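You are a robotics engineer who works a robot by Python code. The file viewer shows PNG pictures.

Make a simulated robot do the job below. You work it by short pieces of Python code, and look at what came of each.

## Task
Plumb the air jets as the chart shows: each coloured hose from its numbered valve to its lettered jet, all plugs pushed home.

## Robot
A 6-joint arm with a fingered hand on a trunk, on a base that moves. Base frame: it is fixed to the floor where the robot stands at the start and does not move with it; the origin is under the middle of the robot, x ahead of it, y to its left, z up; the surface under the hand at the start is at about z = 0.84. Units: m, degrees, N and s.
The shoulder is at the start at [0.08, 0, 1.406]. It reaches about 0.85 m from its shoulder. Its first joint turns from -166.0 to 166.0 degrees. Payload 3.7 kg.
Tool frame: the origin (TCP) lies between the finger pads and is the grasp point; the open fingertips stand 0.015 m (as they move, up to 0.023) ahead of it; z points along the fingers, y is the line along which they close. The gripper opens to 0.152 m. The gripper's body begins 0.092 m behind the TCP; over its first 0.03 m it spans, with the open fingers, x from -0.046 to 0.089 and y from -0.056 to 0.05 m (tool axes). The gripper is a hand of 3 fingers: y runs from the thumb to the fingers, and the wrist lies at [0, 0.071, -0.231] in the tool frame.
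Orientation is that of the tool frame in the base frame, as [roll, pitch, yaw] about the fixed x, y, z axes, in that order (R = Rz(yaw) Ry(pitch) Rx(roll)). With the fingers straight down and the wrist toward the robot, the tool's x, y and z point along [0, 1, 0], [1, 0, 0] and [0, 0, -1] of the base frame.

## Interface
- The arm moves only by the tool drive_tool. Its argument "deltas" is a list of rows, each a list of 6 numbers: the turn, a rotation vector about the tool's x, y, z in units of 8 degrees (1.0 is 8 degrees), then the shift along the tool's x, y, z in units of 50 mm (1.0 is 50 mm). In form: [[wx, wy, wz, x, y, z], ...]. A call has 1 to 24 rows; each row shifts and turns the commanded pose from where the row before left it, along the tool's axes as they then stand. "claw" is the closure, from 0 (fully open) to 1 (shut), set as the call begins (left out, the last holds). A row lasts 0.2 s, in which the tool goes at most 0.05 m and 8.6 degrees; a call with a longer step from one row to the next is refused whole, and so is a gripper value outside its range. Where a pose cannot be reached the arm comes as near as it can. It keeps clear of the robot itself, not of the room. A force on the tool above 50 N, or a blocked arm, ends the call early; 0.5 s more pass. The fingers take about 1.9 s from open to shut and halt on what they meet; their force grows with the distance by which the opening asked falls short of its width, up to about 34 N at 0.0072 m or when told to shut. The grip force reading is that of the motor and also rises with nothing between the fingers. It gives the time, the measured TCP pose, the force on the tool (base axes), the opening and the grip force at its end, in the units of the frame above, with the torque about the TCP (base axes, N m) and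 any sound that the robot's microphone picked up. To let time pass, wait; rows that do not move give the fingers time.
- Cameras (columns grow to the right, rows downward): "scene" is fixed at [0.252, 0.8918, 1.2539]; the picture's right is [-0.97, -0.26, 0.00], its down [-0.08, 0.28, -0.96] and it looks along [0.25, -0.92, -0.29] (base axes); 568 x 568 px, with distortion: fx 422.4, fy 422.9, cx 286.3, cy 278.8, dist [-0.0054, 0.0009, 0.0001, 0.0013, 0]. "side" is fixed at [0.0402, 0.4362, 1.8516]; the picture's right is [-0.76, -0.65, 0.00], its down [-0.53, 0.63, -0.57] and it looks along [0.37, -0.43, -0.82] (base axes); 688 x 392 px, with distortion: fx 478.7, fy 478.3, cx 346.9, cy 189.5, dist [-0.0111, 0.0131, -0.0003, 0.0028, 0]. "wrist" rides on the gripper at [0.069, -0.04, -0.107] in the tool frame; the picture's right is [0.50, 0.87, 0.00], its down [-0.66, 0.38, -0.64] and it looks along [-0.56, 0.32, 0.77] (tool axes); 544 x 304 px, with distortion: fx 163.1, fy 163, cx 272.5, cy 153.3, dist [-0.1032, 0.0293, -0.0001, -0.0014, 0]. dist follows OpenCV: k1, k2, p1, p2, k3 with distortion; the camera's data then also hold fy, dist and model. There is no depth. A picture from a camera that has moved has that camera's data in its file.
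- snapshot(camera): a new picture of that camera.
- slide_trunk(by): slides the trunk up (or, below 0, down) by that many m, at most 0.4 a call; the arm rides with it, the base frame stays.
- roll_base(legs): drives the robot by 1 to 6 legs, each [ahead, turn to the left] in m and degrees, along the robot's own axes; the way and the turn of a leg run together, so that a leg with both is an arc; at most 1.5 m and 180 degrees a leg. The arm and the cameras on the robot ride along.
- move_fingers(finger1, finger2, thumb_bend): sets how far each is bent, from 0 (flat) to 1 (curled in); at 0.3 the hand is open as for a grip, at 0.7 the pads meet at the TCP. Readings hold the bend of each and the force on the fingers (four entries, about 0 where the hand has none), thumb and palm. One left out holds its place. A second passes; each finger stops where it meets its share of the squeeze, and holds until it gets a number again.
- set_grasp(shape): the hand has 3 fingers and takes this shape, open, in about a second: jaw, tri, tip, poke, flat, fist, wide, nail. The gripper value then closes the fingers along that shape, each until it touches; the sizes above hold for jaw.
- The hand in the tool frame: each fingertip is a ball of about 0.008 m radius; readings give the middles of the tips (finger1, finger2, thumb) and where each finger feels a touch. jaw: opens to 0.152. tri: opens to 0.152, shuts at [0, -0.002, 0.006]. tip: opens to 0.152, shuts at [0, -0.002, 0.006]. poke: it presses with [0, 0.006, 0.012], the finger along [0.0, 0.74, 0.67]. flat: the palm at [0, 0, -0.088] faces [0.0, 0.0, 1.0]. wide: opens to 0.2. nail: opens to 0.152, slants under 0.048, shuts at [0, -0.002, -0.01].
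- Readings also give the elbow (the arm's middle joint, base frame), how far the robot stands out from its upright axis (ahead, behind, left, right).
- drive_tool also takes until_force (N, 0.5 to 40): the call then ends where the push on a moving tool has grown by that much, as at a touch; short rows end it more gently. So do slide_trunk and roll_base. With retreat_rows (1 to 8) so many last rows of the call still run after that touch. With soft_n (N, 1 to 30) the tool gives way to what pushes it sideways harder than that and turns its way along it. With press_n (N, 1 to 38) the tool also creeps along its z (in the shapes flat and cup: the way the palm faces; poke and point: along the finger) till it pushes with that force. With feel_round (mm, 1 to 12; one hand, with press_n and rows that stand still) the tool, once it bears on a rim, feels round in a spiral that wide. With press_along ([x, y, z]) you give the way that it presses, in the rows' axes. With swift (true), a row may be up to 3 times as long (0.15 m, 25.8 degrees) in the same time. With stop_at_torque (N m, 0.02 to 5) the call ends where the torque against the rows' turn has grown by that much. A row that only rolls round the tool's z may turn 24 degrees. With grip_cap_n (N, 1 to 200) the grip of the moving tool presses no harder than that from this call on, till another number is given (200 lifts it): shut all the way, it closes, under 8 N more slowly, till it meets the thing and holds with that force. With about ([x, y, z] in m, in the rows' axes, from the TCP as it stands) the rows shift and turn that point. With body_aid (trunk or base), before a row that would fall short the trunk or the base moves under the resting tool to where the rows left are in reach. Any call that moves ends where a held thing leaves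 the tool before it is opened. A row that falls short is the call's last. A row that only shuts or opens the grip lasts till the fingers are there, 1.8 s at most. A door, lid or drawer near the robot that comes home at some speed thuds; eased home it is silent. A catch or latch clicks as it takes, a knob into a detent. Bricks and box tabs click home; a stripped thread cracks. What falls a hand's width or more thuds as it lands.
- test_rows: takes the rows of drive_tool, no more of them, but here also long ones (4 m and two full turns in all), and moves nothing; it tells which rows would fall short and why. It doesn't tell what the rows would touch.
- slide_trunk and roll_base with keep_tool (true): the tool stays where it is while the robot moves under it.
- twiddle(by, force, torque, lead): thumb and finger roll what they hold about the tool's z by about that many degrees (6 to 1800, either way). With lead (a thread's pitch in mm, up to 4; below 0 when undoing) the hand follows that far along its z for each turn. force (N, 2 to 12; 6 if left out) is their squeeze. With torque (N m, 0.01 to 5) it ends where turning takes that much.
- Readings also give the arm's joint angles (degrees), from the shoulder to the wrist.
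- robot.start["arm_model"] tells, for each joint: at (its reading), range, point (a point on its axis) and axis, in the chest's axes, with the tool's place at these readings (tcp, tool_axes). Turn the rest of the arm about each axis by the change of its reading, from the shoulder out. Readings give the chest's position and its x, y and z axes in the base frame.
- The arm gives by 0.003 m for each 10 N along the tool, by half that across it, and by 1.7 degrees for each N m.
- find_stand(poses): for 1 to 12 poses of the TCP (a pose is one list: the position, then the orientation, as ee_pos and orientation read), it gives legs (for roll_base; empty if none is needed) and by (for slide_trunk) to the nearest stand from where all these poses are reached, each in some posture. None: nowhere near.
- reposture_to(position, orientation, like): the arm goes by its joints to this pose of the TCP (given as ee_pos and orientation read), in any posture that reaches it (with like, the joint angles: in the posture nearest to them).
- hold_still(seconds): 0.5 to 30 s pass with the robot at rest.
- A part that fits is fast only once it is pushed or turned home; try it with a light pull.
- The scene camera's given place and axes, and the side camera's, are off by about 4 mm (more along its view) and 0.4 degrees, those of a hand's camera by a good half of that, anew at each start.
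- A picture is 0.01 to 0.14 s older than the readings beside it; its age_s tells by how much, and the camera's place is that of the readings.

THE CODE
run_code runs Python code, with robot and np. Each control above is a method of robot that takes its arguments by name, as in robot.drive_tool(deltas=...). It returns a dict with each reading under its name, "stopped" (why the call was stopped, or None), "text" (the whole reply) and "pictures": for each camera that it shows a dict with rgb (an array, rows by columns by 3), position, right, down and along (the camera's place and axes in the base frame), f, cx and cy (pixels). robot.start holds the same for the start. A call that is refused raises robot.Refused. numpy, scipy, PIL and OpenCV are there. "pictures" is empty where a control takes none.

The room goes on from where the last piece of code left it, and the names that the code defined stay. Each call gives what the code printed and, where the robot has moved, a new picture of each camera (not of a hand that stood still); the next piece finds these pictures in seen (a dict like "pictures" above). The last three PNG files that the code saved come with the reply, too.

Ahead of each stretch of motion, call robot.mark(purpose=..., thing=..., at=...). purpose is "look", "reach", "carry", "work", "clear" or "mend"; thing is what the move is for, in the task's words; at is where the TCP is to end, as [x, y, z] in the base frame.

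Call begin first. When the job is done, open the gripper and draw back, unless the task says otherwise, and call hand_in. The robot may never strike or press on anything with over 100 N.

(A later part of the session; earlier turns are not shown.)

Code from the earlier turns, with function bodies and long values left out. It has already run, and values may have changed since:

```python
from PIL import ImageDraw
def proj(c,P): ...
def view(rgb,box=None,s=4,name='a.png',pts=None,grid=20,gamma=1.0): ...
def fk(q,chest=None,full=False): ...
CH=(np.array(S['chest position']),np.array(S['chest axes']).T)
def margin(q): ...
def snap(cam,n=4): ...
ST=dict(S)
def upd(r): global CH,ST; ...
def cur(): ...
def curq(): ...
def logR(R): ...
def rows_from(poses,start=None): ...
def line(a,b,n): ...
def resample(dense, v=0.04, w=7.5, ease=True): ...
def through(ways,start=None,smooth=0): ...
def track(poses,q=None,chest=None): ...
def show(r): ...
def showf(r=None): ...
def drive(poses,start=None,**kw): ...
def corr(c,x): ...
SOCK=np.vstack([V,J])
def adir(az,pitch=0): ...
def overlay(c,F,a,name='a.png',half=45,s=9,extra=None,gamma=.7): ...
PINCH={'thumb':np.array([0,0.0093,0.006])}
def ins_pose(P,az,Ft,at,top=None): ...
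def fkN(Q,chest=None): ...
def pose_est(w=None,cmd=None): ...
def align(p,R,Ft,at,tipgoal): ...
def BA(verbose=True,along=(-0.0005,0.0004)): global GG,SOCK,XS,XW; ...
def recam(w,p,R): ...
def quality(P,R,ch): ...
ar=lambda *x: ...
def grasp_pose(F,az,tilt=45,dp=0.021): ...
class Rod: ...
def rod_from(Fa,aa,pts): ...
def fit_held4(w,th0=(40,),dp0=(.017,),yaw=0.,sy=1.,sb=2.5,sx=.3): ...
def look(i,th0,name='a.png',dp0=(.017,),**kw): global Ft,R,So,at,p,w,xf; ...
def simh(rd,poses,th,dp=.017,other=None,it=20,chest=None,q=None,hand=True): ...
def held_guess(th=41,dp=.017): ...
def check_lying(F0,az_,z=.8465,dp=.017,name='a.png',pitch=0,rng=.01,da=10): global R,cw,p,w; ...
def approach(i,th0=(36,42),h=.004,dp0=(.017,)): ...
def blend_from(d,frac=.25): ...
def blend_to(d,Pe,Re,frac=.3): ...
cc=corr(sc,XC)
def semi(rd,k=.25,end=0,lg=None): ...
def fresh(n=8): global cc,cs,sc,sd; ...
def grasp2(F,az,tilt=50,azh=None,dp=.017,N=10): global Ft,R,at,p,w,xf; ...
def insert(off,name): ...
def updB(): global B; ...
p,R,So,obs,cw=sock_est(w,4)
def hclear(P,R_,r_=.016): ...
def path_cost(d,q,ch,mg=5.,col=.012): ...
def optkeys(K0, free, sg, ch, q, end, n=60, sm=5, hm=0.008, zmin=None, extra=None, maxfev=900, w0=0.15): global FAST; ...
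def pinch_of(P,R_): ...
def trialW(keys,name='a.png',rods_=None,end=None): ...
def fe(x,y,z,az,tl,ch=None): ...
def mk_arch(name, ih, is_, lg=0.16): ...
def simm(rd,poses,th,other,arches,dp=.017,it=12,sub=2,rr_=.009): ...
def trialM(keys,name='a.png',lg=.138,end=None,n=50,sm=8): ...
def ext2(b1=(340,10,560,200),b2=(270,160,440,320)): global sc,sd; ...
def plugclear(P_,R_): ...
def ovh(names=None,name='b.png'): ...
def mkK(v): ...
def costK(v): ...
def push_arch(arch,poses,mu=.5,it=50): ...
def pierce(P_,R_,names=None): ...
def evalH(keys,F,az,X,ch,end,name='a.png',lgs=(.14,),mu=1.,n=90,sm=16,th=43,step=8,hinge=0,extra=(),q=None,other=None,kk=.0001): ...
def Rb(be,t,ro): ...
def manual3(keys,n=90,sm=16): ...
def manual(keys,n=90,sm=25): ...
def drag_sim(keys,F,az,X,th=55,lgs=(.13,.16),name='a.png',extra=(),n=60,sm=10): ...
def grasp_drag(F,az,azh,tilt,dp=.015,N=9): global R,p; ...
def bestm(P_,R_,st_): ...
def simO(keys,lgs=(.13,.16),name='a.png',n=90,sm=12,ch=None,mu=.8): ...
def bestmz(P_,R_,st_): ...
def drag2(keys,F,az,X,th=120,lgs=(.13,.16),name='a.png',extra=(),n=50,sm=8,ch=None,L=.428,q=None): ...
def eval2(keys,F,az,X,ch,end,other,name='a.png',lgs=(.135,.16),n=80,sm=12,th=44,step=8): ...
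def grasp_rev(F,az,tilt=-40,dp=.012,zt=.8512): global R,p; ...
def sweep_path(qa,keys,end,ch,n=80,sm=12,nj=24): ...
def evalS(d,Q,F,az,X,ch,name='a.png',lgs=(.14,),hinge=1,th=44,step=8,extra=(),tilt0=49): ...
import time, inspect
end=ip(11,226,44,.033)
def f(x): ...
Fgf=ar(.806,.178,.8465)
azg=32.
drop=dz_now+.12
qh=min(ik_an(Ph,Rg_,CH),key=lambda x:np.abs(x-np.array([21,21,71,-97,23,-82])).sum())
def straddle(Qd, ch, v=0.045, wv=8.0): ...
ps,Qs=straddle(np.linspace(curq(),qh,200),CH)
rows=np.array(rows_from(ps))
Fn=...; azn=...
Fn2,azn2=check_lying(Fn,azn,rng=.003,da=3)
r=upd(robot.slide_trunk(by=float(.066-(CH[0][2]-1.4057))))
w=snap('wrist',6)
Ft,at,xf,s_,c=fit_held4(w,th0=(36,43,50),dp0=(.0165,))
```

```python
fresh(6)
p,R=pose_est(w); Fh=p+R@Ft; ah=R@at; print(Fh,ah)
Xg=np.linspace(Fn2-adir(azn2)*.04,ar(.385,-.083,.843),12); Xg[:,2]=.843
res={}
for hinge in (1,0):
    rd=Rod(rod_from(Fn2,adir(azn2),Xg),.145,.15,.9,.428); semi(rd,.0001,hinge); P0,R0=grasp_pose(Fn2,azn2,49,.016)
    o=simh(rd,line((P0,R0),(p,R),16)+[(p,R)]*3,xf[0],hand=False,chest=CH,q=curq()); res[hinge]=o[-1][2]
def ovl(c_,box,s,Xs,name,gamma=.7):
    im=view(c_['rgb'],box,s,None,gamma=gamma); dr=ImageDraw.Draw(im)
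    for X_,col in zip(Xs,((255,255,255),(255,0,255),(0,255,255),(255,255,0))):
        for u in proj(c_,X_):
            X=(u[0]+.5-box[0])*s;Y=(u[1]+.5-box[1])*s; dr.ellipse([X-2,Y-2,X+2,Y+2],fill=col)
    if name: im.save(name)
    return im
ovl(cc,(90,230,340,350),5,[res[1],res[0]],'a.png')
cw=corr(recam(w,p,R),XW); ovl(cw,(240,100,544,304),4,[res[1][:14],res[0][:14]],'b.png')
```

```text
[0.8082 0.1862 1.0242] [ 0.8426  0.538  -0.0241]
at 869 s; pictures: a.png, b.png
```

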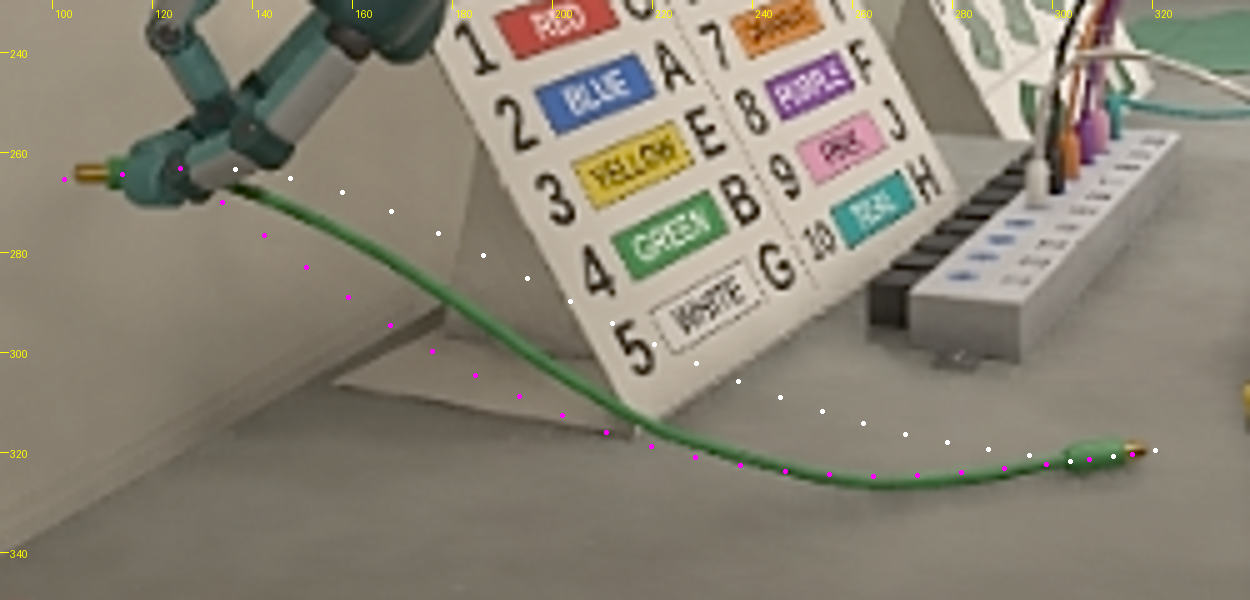

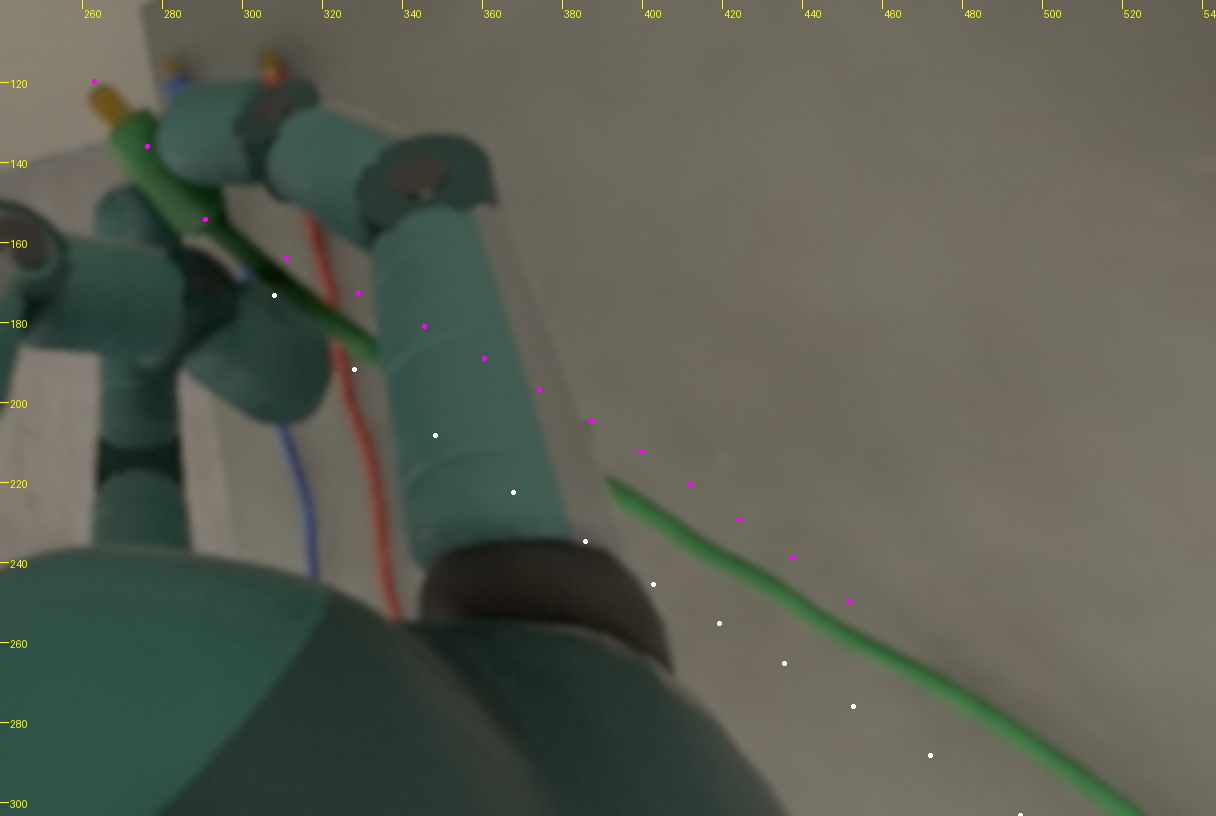

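```python
res=[]
for lg in (.085,.10,.115):
    rd=Rod(rod_from(Fn2,adir(azn2),Xg),lg,.15,.9,.428); semi(rd,.0001,1); P0,R0=grasp_pose(Fn2,azn2,49,.016)
    o=simh(rd,line((P0,R0),(p,R),16)+[(p,R)]*3,xf[0],hand=False,chest=CH,q=curq()); res.append(o[-1][2]); print(lg,o[-1][3])
ovl(cc,(90,230,340,350),5,res,'a.png'); ovl(cw,(240,100,544,304),4,[x[:14] for x in res],'b.png')
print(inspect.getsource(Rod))
```

```text
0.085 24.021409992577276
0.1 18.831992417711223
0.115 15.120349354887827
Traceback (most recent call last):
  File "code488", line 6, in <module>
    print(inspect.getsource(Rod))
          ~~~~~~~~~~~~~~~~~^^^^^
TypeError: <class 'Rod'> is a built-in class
at 869 s; pictures: a.png, b.png
```

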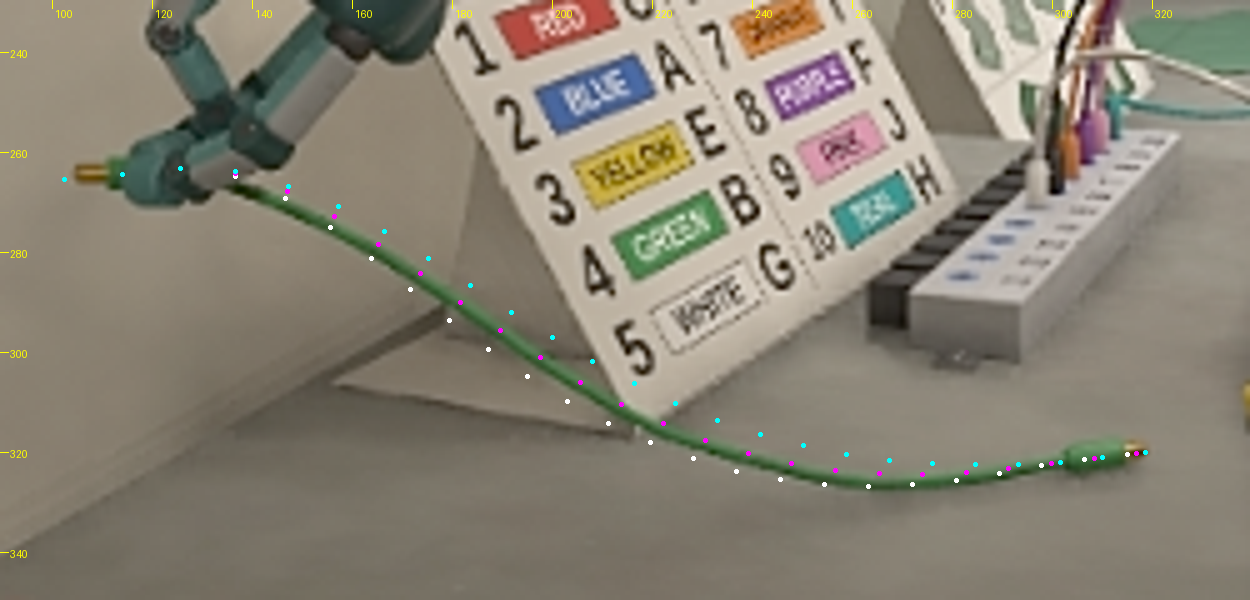

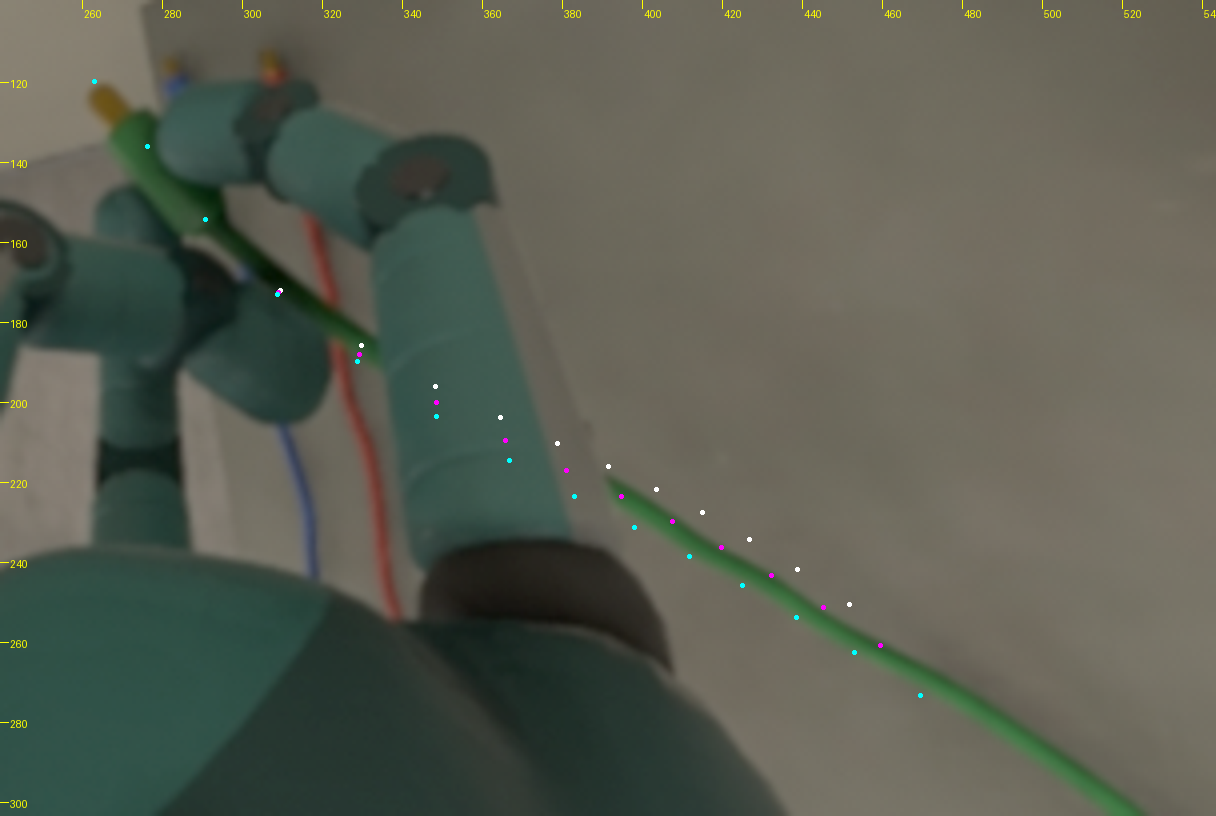

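```python
updB()
end=ins_pose(SOCK[11]+[0,0,.033],226,*held_guess(43,.0165)); pe=end[0]+end[1]@PINCH['thumb']
Kg3=[(ar(.705,.13,1.265),-10,70),(ar(.668,.05,1.262),-44,68),(ar(.612,-.055,1.20),-72,57),(ar(.54,-.15,1.105),-90,35),(ar(.468,-.21,1.025),-103,5),(ar(.403,-.24,.972),-117,-24),(ar(.368,-.247,.944),-129,-41),(pe,-134,-46)]
d,Q=sweep_path(curq(),Kg3,end,CH)
print(np.round(Q[::8]),min(margin(x) for x in Q))
fin=evalS(d,Q,Fn2,azn2,Xg,CH,'a.png',lgs=(.10,.115),th=41)
```

```text
base [ 0.12  -0.06  30.884]
[[  20.   23.   67.  -94.   22.  -86.]
 [  12.   20.   85.  -87.   -1. -101.]
 [   4.   16.  102.  -81.  -23. -116.]
 [  -4.   14.  115.  -80.  -46. -126.]
 [  -7.   19.  109.  -96.  -68. -125.]
 [  -4.   21.  104. -101.  -82. -125.]
 [   2.   22.  102. -101.  -92. -124.]
 [   8.   19.  105.  -96.  -99. -124.]
 [  17.   16.  108.  -87. -104. -123.]
 [  29.   13.  113.  -74. -108. -122.]
 [  45.    9.  117.  -55. -110. -121.]
 [  67.    7.  115.  -31. -110. -120.]
 [  90.    6.  106.   -9. -107. -120.]] 4.79613095584503
margins [34. 56. 45. 32. 38. 33. 23. 16. 11.  7.  5.  5.  8.] q3min 67.0 {'jet': (0.0402, 102, 4), 'plugs': (0.0389, 102, 10)} arm 0.103 hoses [0.176, 0.138, 0.101, 0.068, 0.036, 0.014, -0.003, -0.005]
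0.1 kap [18, 18, 20, 24, 21, 16, 18, 21, 24, 25, 25, 30, 33, 32] side [0, 0, 0, 1, 0, 0, 4, 5, 4, 4, 3, -1, 0, 5] hand 0.007 tail [0.593 0.055 0.847] az 56 plug az -23 hose gap [0.271, 0.245, 0.2, 0.157, 0.116, 0.077, 0.048, 0.042, 0.046]
0.115 kap [14, 14, 16, 19, 19, 13, 12, 14, 17, 19, 21, 23, 26, 27] side [0, 0, 0, 1, 0, 0, 2, 5, 6, 5, 3, 0, 0, 4] hand 0.006 tail [0.593 0.075 0.847] az 55 plug az 31 hose gap [0.291, 0.246, 0.201, 0.158, 0.116, 0.077, 0.048, 0.042, 0.046]
at 869 s; pictures: a.png
```

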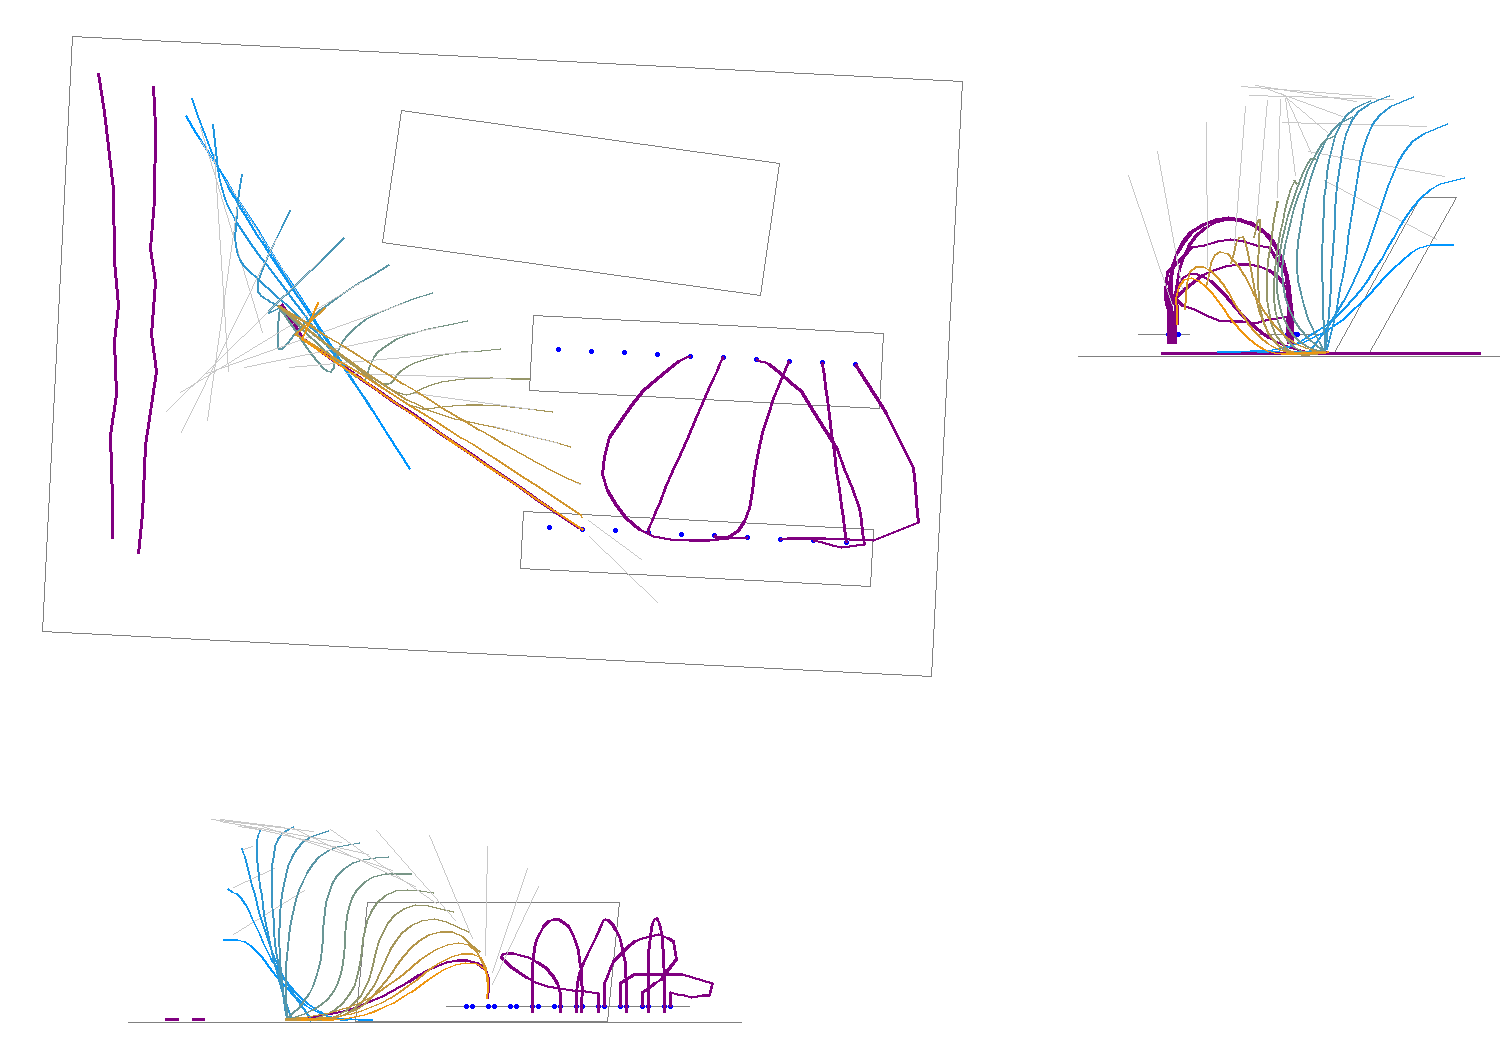

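```python
Kg4=[(ar(.725,.20,1.28),8,70),(ar(.68,.145,1.295),-32,71),(ar(.625,.035,1.245),-66,61),(ar(.555,-.105,1.135),-86,39),(ar(.475,-.2,1.03),-101,6),(ar(.403,-.24,.972),-116,-24),(ar(.368,-.247,.944),-129,-41),(pe,-134,-46)]
d,Q=sweep_path(curq(),Kg4,end,CH)
print(np.round(Q[::8]),min(margin(x) for x in Q))
fin=evalS(d,Q,Fn2,azn2,Xg,CH,'a.png',lgs=(.10,.115),th=41)
```

```text
[[  20.   23.   67.  -94.   22.  -86.]
 [  13.   21.   84.  -78.    3. -106.]
 [   5.   18.  101.  -63.  -15. -126.]
 [  -4.   17.  114.  -60.  -35. -137.]
 [ -14.   23.  107.  -94.  -62. -126.]
 [ -13.   28.   99. -104.  -82. -126.]
 [  -7.   28.   96. -106.  -96. -127.]
 [  -0.   24.  102. -100. -102. -127.]
 [   9.   20.  107.  -92. -106. -126.]
 [  22.   15.  113.  -79. -110. -124.]
 [  39.   10.  118.  -59. -111. -122.]
 [  62.    7.  117.  -35. -110. -121.]
 [  88.    6.  107.  -11. -108. -121.]] 3.6465739695682657
margins [34. 52. 46. 33. 40. 33. 19. 13.  9.  5.  4.  5.  7.] q3min 67.0 {'jet': (0.0402, 102, 4), 'plugs': (0.0389, 102, 10)} arm 0.102 hoses [0.224, 0.178, 0.133, 0.091, 0.052, 0.022, -0.002, -0.005]
0.1 kap [18, 18, 20, 24, 25, 25, 18, 20, 24, 26, 28, 31, 35, 35] side [0, 0, 1, 1, 1, 0, 0, 4, 3, 1, 0, -2, 0, 5] hand 0.007 tail [0.592 0.086 0.847] az 55 plug az 56 hose gap [0.334, 0.296, 0.245, 0.193, 0.141, 0.093, 0.054, 0.042, 0.047]
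0.115 kap [14, 14, 17, 20, 21, 21, 16, 13, 16, 19, 21, 25, 28, 28] side [0, 0, 1, 1, 0, 0, 0, 2, 4, 3, 0, -1, 0, 5] hand 0.006 tail [0.583 0.086 0.847] az 56 plug az 58 hose gap [0.353, 0.299, 0.245, 0.193, 0.141, 0.092, 0.054, 0.042, 0.046]
at 869 s; pictures: a.png
```

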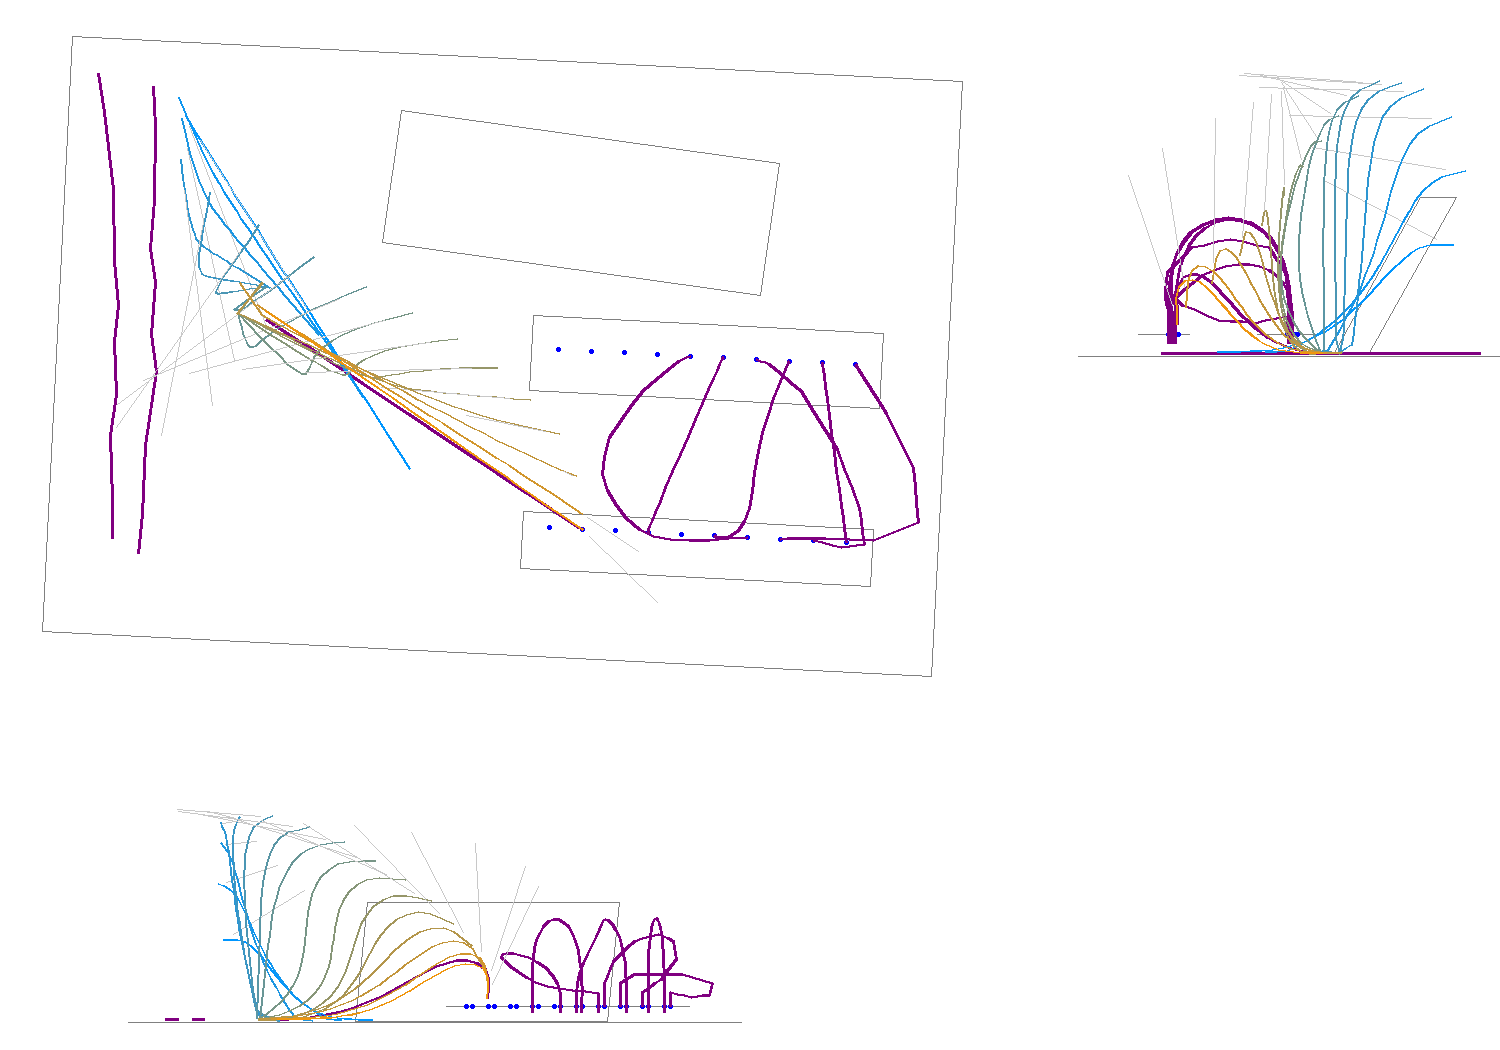

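```python
Qd=np.stack([np.interp(np.linspace(0,len(Q)-1,400),np.arange(len(Q)),Q[:,j]) for j in range(6)],1)
ps,Qs=straddle(Qd,CH,.03,6.8); ps=blend_to(ps,*end,.15); print(len(ps),np.round(Qs[:12,4],1))
rows=np.array(rows_from(ps)); print(np.linalg.norm(rows[:,:3],axis=1).max()*8,np.linalg.norm(rows[:,3:],axis=1).max()*50)
t=robot.test_rows(deltas=rows_from(ps)[:24])['text']; print(t[:80])
if 'fall short' not in t:
    r=drive(ps[:24]); showf()
    if r['stopped'] is None and min(ST['finger forces'][:2])>6 and abs(curq()-Qs[23]).max()<8:
        r=drive(ps[24:]); showf()
        look(11,(38,44,50),dp0=(.0165,))
```

```text
43 [ 18.   14.3  10.5   6.3   1.9  -3.   -8.4 -14.5 -21.2 -29.9 -38.3 -44.8]
6.44836315542723 28.66155408618817
every row is in reach
fingertips at the last pose, as now bent (base frame): [[0
t 870.1 stop None pos [0.8011, 0.1899, 1.184] rpy [-112.0, -5.3, -71.6] F [0.1, 0.1, -0.4] w 0.0367 ff 11.4 q [11.5, 19.6, 0.0, 88.3, -91.5, 0.6, -93.9] chest [0.1193, -0.0595, 1.468]
bend [0.68, 0.68, 1.0] forces [11.3, 10.9, 0.0, 0.0, 0.0, 0.0] tips [[0.0119, 0.007, 0.0053], [-0.0126, 0.0065, 0.0054], [0.0001, 0.0297, -0.0408]] {'touch': [[0.0071, 0.0074, 0.0055], [-0.0064, 0.0066, 0.0066], None]}
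at 870 s; pictures: scene, wrist, side
```

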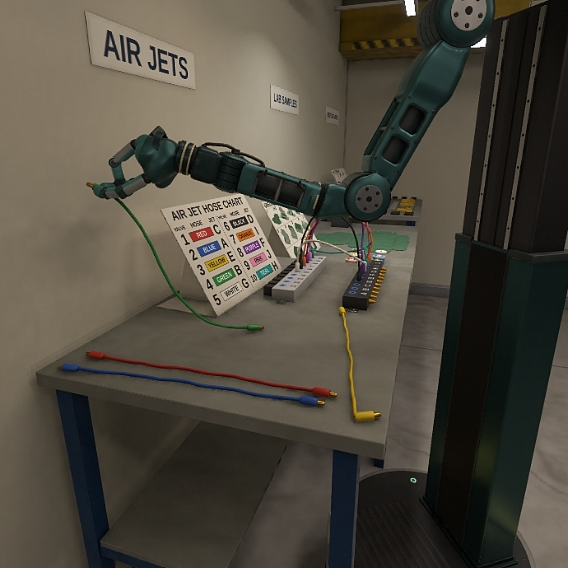

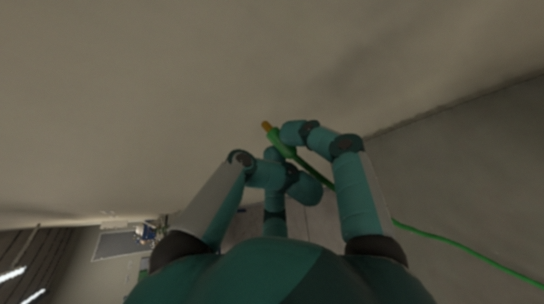

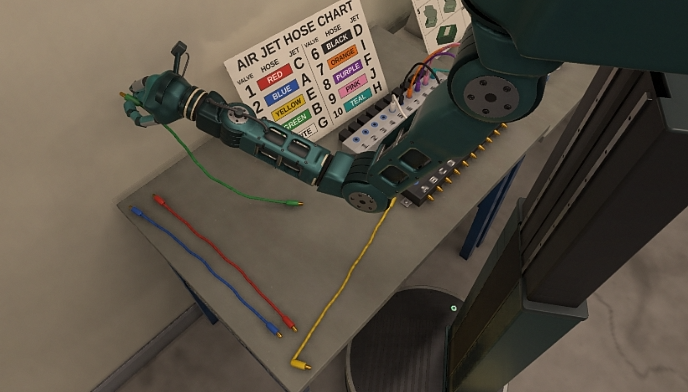

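```python
print(r['text'][:900]); print(np.round(Qs[:10],1))
```

```text
time_s: 870.1
ee_pos: [0.8011, 0.1899, 1.184]
orientation: [-112.0, -5.3, -71.6]
force: [0.1, 0.1, -0.4]
wrist_torque: [0.0, -0.01, 0.0]
grip_width: 0.0367
finger_force: 11.4
shape: fingers
bend: [0.68, 0.68, 1.0]
finger forces: [11.3, 10.9, 0.0, 0.0, 0.0, 0.0]
fingertips: [[0.0119, 0.007, 0.0053], [-0.0126, 0.0065, 0.0054], [0.0001, 0.0297, -0.0408]]
touch: [[0.0071, 0.0074, 0.0055], [-0.0064, 0.0066, 0.0066], -]
joint angles: [11.5, 19.6, 0.0, 88.3, -91.5, 0.6, -93.9]
elbow: [0.3293, 0.0302, 1.1596]
out of reach, approached as far as the arm can: row 6 (row 6: the arm can't take that pose from this posture; short by 0.019 m and 2.0 degrees)
joints allow a turn about the tool's z of: [360.0, -70.0]
trunk travel left (down, up): [-0.829, 0.011]
robot x, y, heading: [0.1193, -0.0565, 30.9]
stands out: [0.732, 0.268, 0.304, 0.304]
chest position: [0.1193, -0.0595, 1.468]
chest axes: [[0.85
[[  18.8   22.5   70.6  -90.7   18.   -90.1]
 [  17.3   22.    74.   -87.6   14.3  -94.1]
 [  15.7   21.5   77.7  -84.3   10.5  -98.4]
 [  14.    21.    81.6  -80.7    6.3 -103. ]
 [  12.2   20.5   85.8  -76.9    1.9 -107.9]
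 [  10.2   19.9   90.4  -72.7   -3.  -113.3]
 [   7.9   19.2   95.5  -68.1   -8.4 -119.3]
 [   5.4   18.5  101.2  -62.9  -14.5 -126. ]
 [   2.6   17.7  107.4  -57.5  -21.2 -133.2]
 [  -1.3   17.1  113.3  -56.4  -29.9 -138. ]]
at 870 s; pictures: none, as the robot has not moved
```

```python
d,Q=sweep_path(curq(),Kg4,end,CH,nj=14)
Qd=np.stack([np.interp(np.linspace(0,len(Q)-1,400),np.arange(len(Q)),Q[:,j]) for j in range(6)],1)
ps,Qs=straddle(Qd,CH,.036,7.5); ps=blend_to(blend_from([fk(curq())[:2]]+ps,.15)[1:],*end,.15); print(len(ps)); print(np.round(track(ps)[:8],1))
rows=np.array(rows_from(ps)); print(np.linalg.norm(rows[:,:3],axis=1).max()*8,np.linalg.norm(rows[:,3:],axis=1).max()*50)
t=robot.test_rows(deltas=rows_from(ps)[:24])['text']; print(t[:300])
```

```text
32
[[   9.4   19.    93.1  -85.5   -4.7 -101.1]
 [   6.6   18.4   99.3  -74.9  -11.6 -113.4]
 [   3.    17.5  107.1  -63.   -20.4 -127.5]
 [  -2.3   17.1  114.   -59.   -32.1 -136.7]
 [  -6.5   18.1  114.1  -69.   -40.9 -133.5]
 [  -9.5   19.6  112.3  -78.6  -48.1 -129.8]
 [ -11.8   21.4  109.7  -86.7  -55.1 -127.3]
 [ -13.4   23.4  106.6  -93.2  -61.9 -125.9]]
7.347997341648159 35.365241938017064
every row is in reach
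fingertips at the last pose, as now bent (base frame): [[0.462, -0.194, 1.036], [0.486, -0.199, 1.036], [0.479, -0.171, 1.078]]
at 871 s; pictures: scene, wrist, side
```

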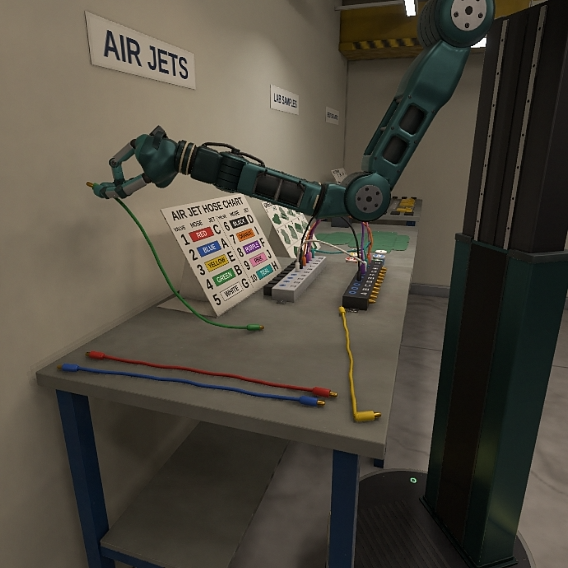

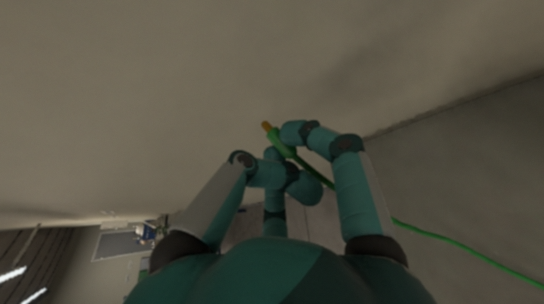

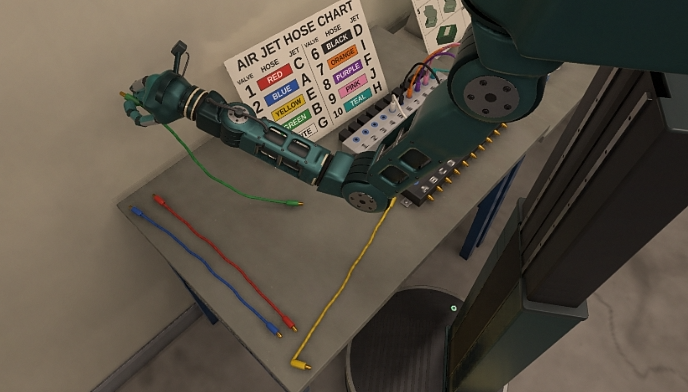

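```python
print(np.round(ps[23][0]+ps[23][1]@np.array(ST['fingertips'][0]),3))
if np.linalg.norm(ps[23][0]+ps[23][1]@np.array(ST['fingertips'][0])-ar(.462,-.194,1.036))<.006:
    r=drive(ps[:24]); showf()
    if r['stopped'] is None and min(ST['finger forces'][:2])>6 and np.linalg.norm(cur()[0]-ps[23][0])<.008:
        rest=resample(blend_to(through(ps[24:]),*end,.5),.022,6)
        r=drive(rest); showf()
        look(11,(38,44,50),dp0=(.0165,))
```

```text
[ 0.462 -0.196  1.033]
t 876.3 stop None pos [0.4729, -0.2033, 1.0435] rpy [-174.9, 0.0, 168.3] F [0.5, 0.9, 0.1] w 0.0368 ff 9.3 q [48.7, 9.1, 0.0, 118.0, -49.2, -111.4, -121.7] chest [0.1197, -0.0592, 1.468]
bend [0.68, 0.68, 1.0] forces [10.1, 9.4, 0.0, 0.1, 0.0, 0.0] tips [[0.0119, 0.007, 0.0053], [-0.0126, 0.0065, 0.0054], [-0.0004, 0.0301, -0.041]] {'touch': [[0.0062, 0.0067, 0.0059], [-0.0073, 0.0082, 0.0059], None]}
t 879.0 stop None pos [0.3514, -0.2572, 0.9224] rpy [137.4, 0.2, 135.7] F [-0.1, -0.5, -0.4] w 0.0367 ff 9.8 q [104.7, 4.4, 0.0, 95.2, 2.3, -100.8, -119.2] chest [0.1196, -0.0597, 1.468]
bend [0.68, 0.68, 1.0] forces [10.2, 9.6, 0.1, 0.1, 0.0, 0.0] tips [[0.0121, 0.0067, 0.0031], [-0.0126, 0.0065, 0.0054], [-0.0004, 0.0301, -0.041]] {'touch': [[0.0061, 0.007, 0.005], [-0.0072, 0.008, 0.006], None]}
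fit [51.9 17.1 -3.  -0.7 -0.1] 0.51 rings [-0.4  2.3 -0.3] [('A', 0.89), ('B', 0.92), ('C', 0.93)] | tip-socket mm [-6.1 -8.7 17.1] axis deg [-5.9 -7.3]
at 879 s; pictures: scene, wrist, side, a.png
```

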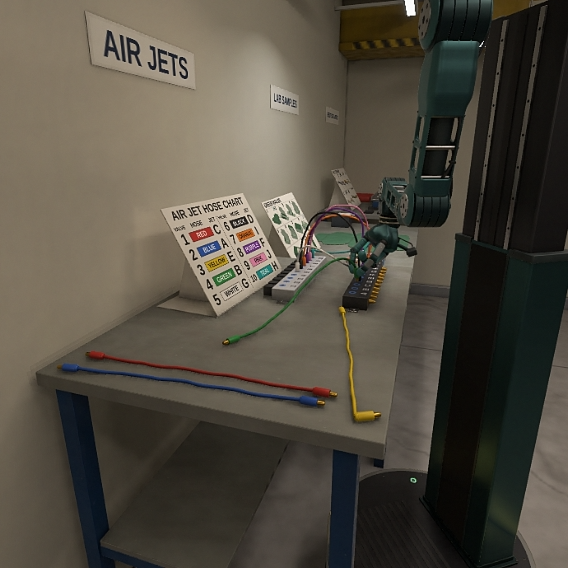

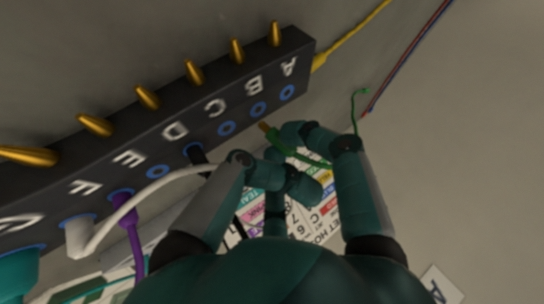

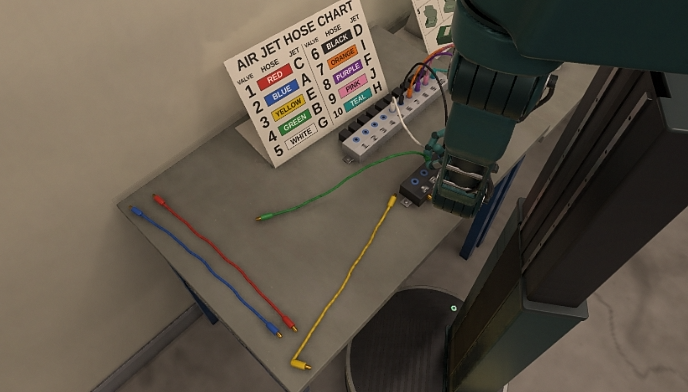

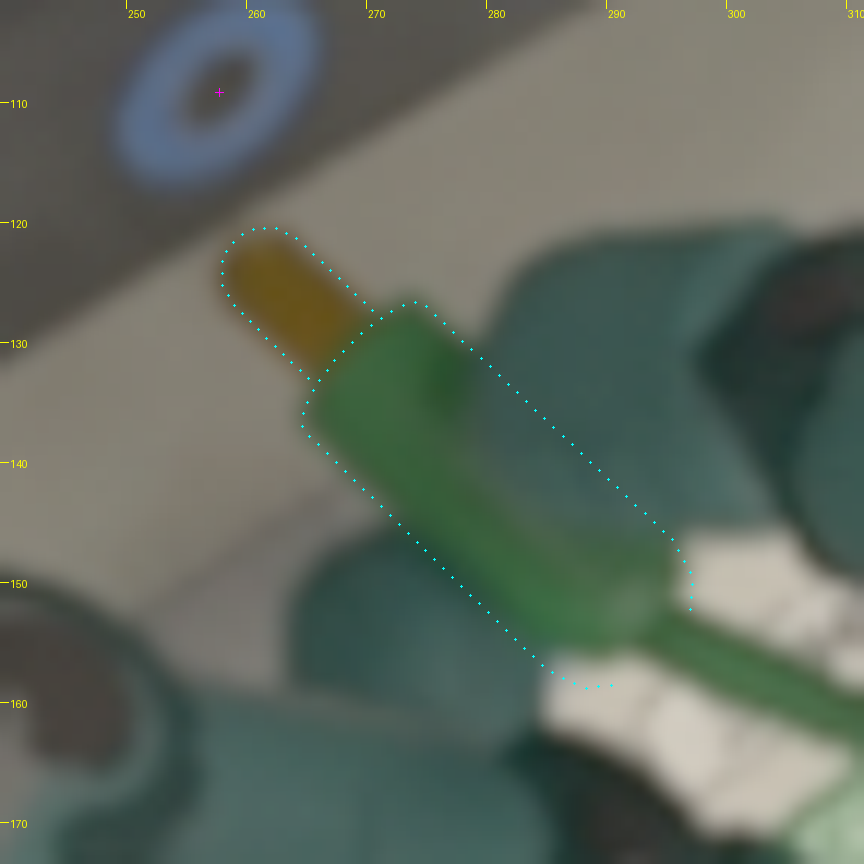

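```python
P2,R2=align(p,R,Ft,at,So+[0,0,.004]); print(np.round(P2-p,4),quality(P2,R2,CH)[0],hclear(P2,R2),pierce(P2-[0,0,.02],R2))
approach(11,th0=(50,55))
```

```text
[ 0.003   0.0049 -0.0144] 16.40852090796008 (-0.008, 19, {}) []
t 880.6 stop None pos [0.356, -0.2508, 0.9085] rpy [127.9, -0.7, 136.1] F [1.1, 0.2, 0.4] w 0.0368 ff 10.0 q [108.5, 7.6, 0.0, 83.8, 9.8, -98.6, -122.8] chest [0.1196, -0.0598, 1.468]
bend [0.68, 0.68, 1.0] forces [10.1, 9.6, 0.1, 0.1, 0.0, 0.0] tips [[0.0121, 0.0067, 0.0031], [-0.0126, 0.0065, 0.0054], [0.0012, 0.0288, -0.0398]] {'touch': [[0.0059, 0.0064, 0.0051], [-0.0073, 0.0076, 0.006], None]}
fit [53.1 17.  -3.5 -0.6 -0.1] 0.51 rings [0.2 2.8 0.2] [('A', 0.86), ('B', 0.91), ('C', 0.91)] | tip-socket mm [0.9 0.5 4.2] axis deg [-0.8 -0.7]
at 881 s; pictures: scene, wrist, side, a.png, b.png
```

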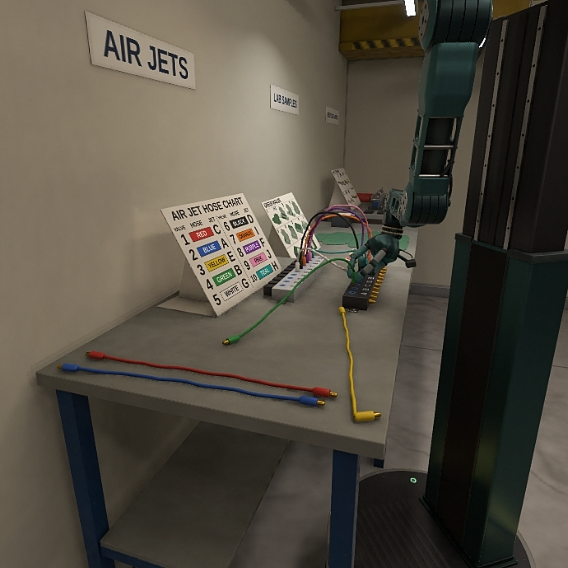

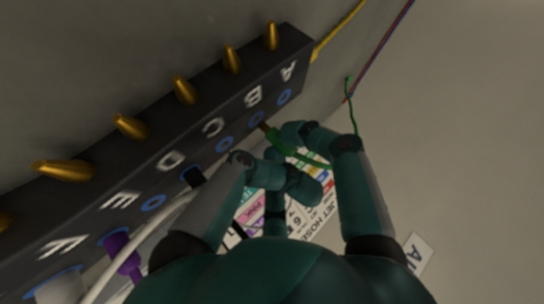

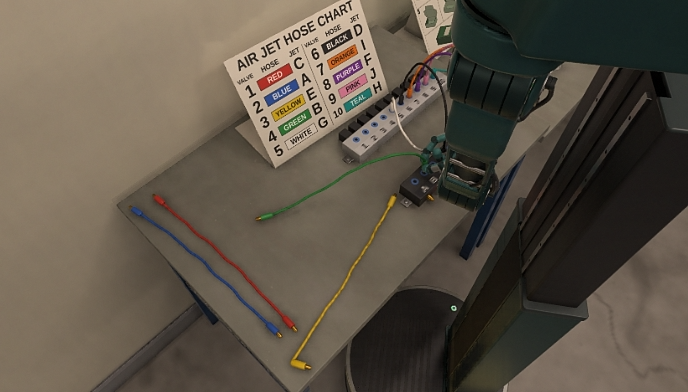

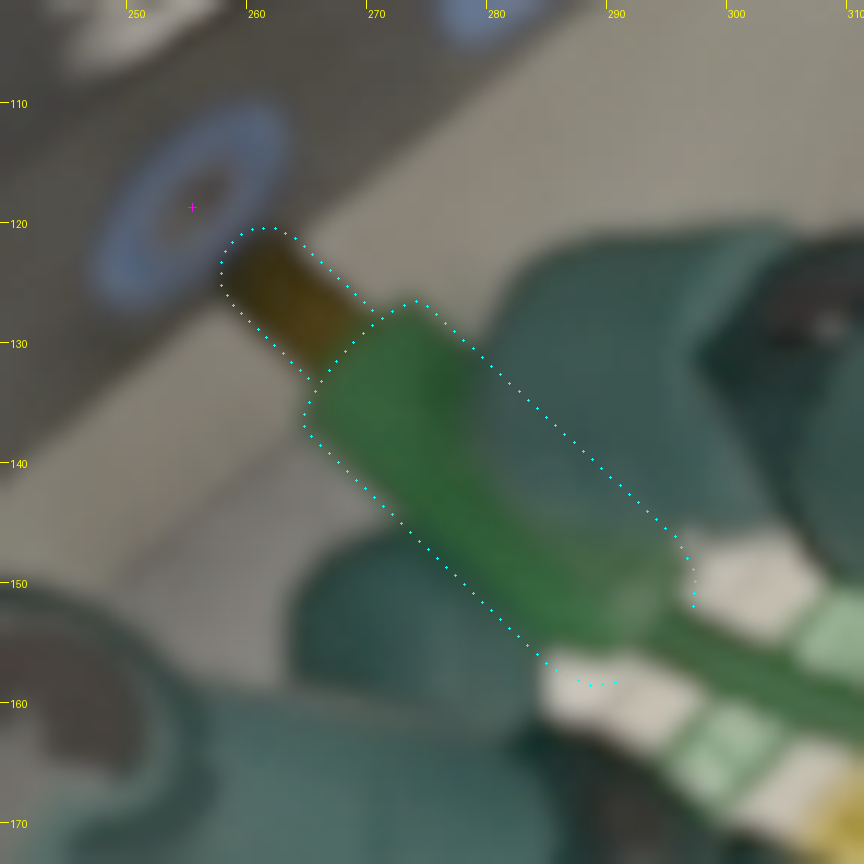

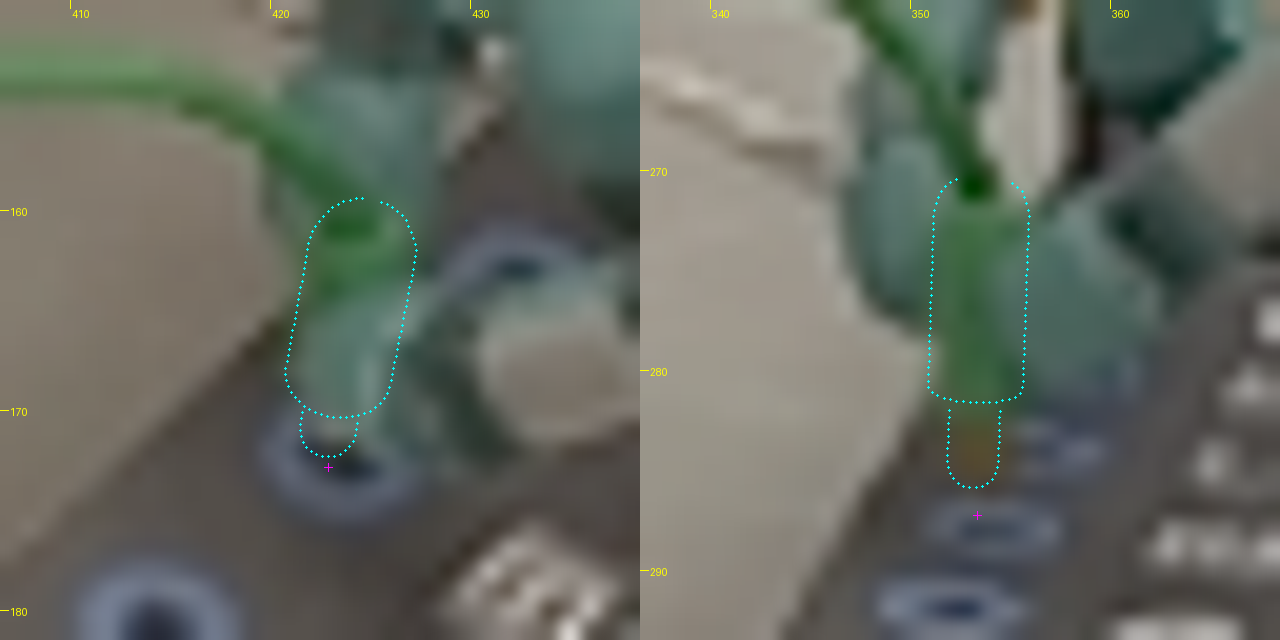

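```python
r=insert((.0008,.0004),'push the green plug home in jet B')
```

```text
t 883.0 stop stopped in row 7: the force on the tool changed by as much as was asked; the commanded pose now lies on the row's line, as far along as the tool got F [0.1, 0.6, -0.2] T [-0.02, 0.03, 0.01] ff [10.7, 9.7, 0.1] heard None | front gap [-0.3  0.3  9.8] touch [-1.4 -0.9 26.3] tipsx [ 12.1 -12.6]
t 884.6 stop None F [-2.9, 0.7, 7.2] T [0.07, 0.0, 0.01] ff [11.8, 9.9, 0.1] heard None | front gap [0.4 0.3 6.7] touch [-1.2 -1.1 23.5] tipsx [ 12.1 -12.6]
t 885.6 stop None F [-1.0, -0.7, 6.8] T [0.08, -0.02, 0.02] ff [16.7, 14.7, 0.1] heard None | front gap [0.5 0.3 6.6] touch [-0.5 -1.6 23.9] tipsx [ 11.6 -12.1]
t 887.6 stop None F [-2.3, -0.3, 15.7] T [0.09, -0.13, 0.06] ff [16.6, 14.2, 0.1] heard snap | front gap [-0.9 -0.2 -3.2] touch [-2.8 -2.8 13.9] tipsx [ 11.6 -11.1]
bend [0.69, 0.69, 1.0] forces [16.6, 14.2, 0.1, 0.0, 0.1, 0.0] tips [[0.0116, 0.0068, 0.0034], [-0.0111, 0.0073, 0.0031], [-0.0003, 0.0293, -0.039]] {'touch': [[0.0053, 0.0063, 0.0035], [-0.0066, 0.0071, 0.0052], None], 'heard': 'snap'}
at 888 s; pictures: scene, wrist, side, a.png
```

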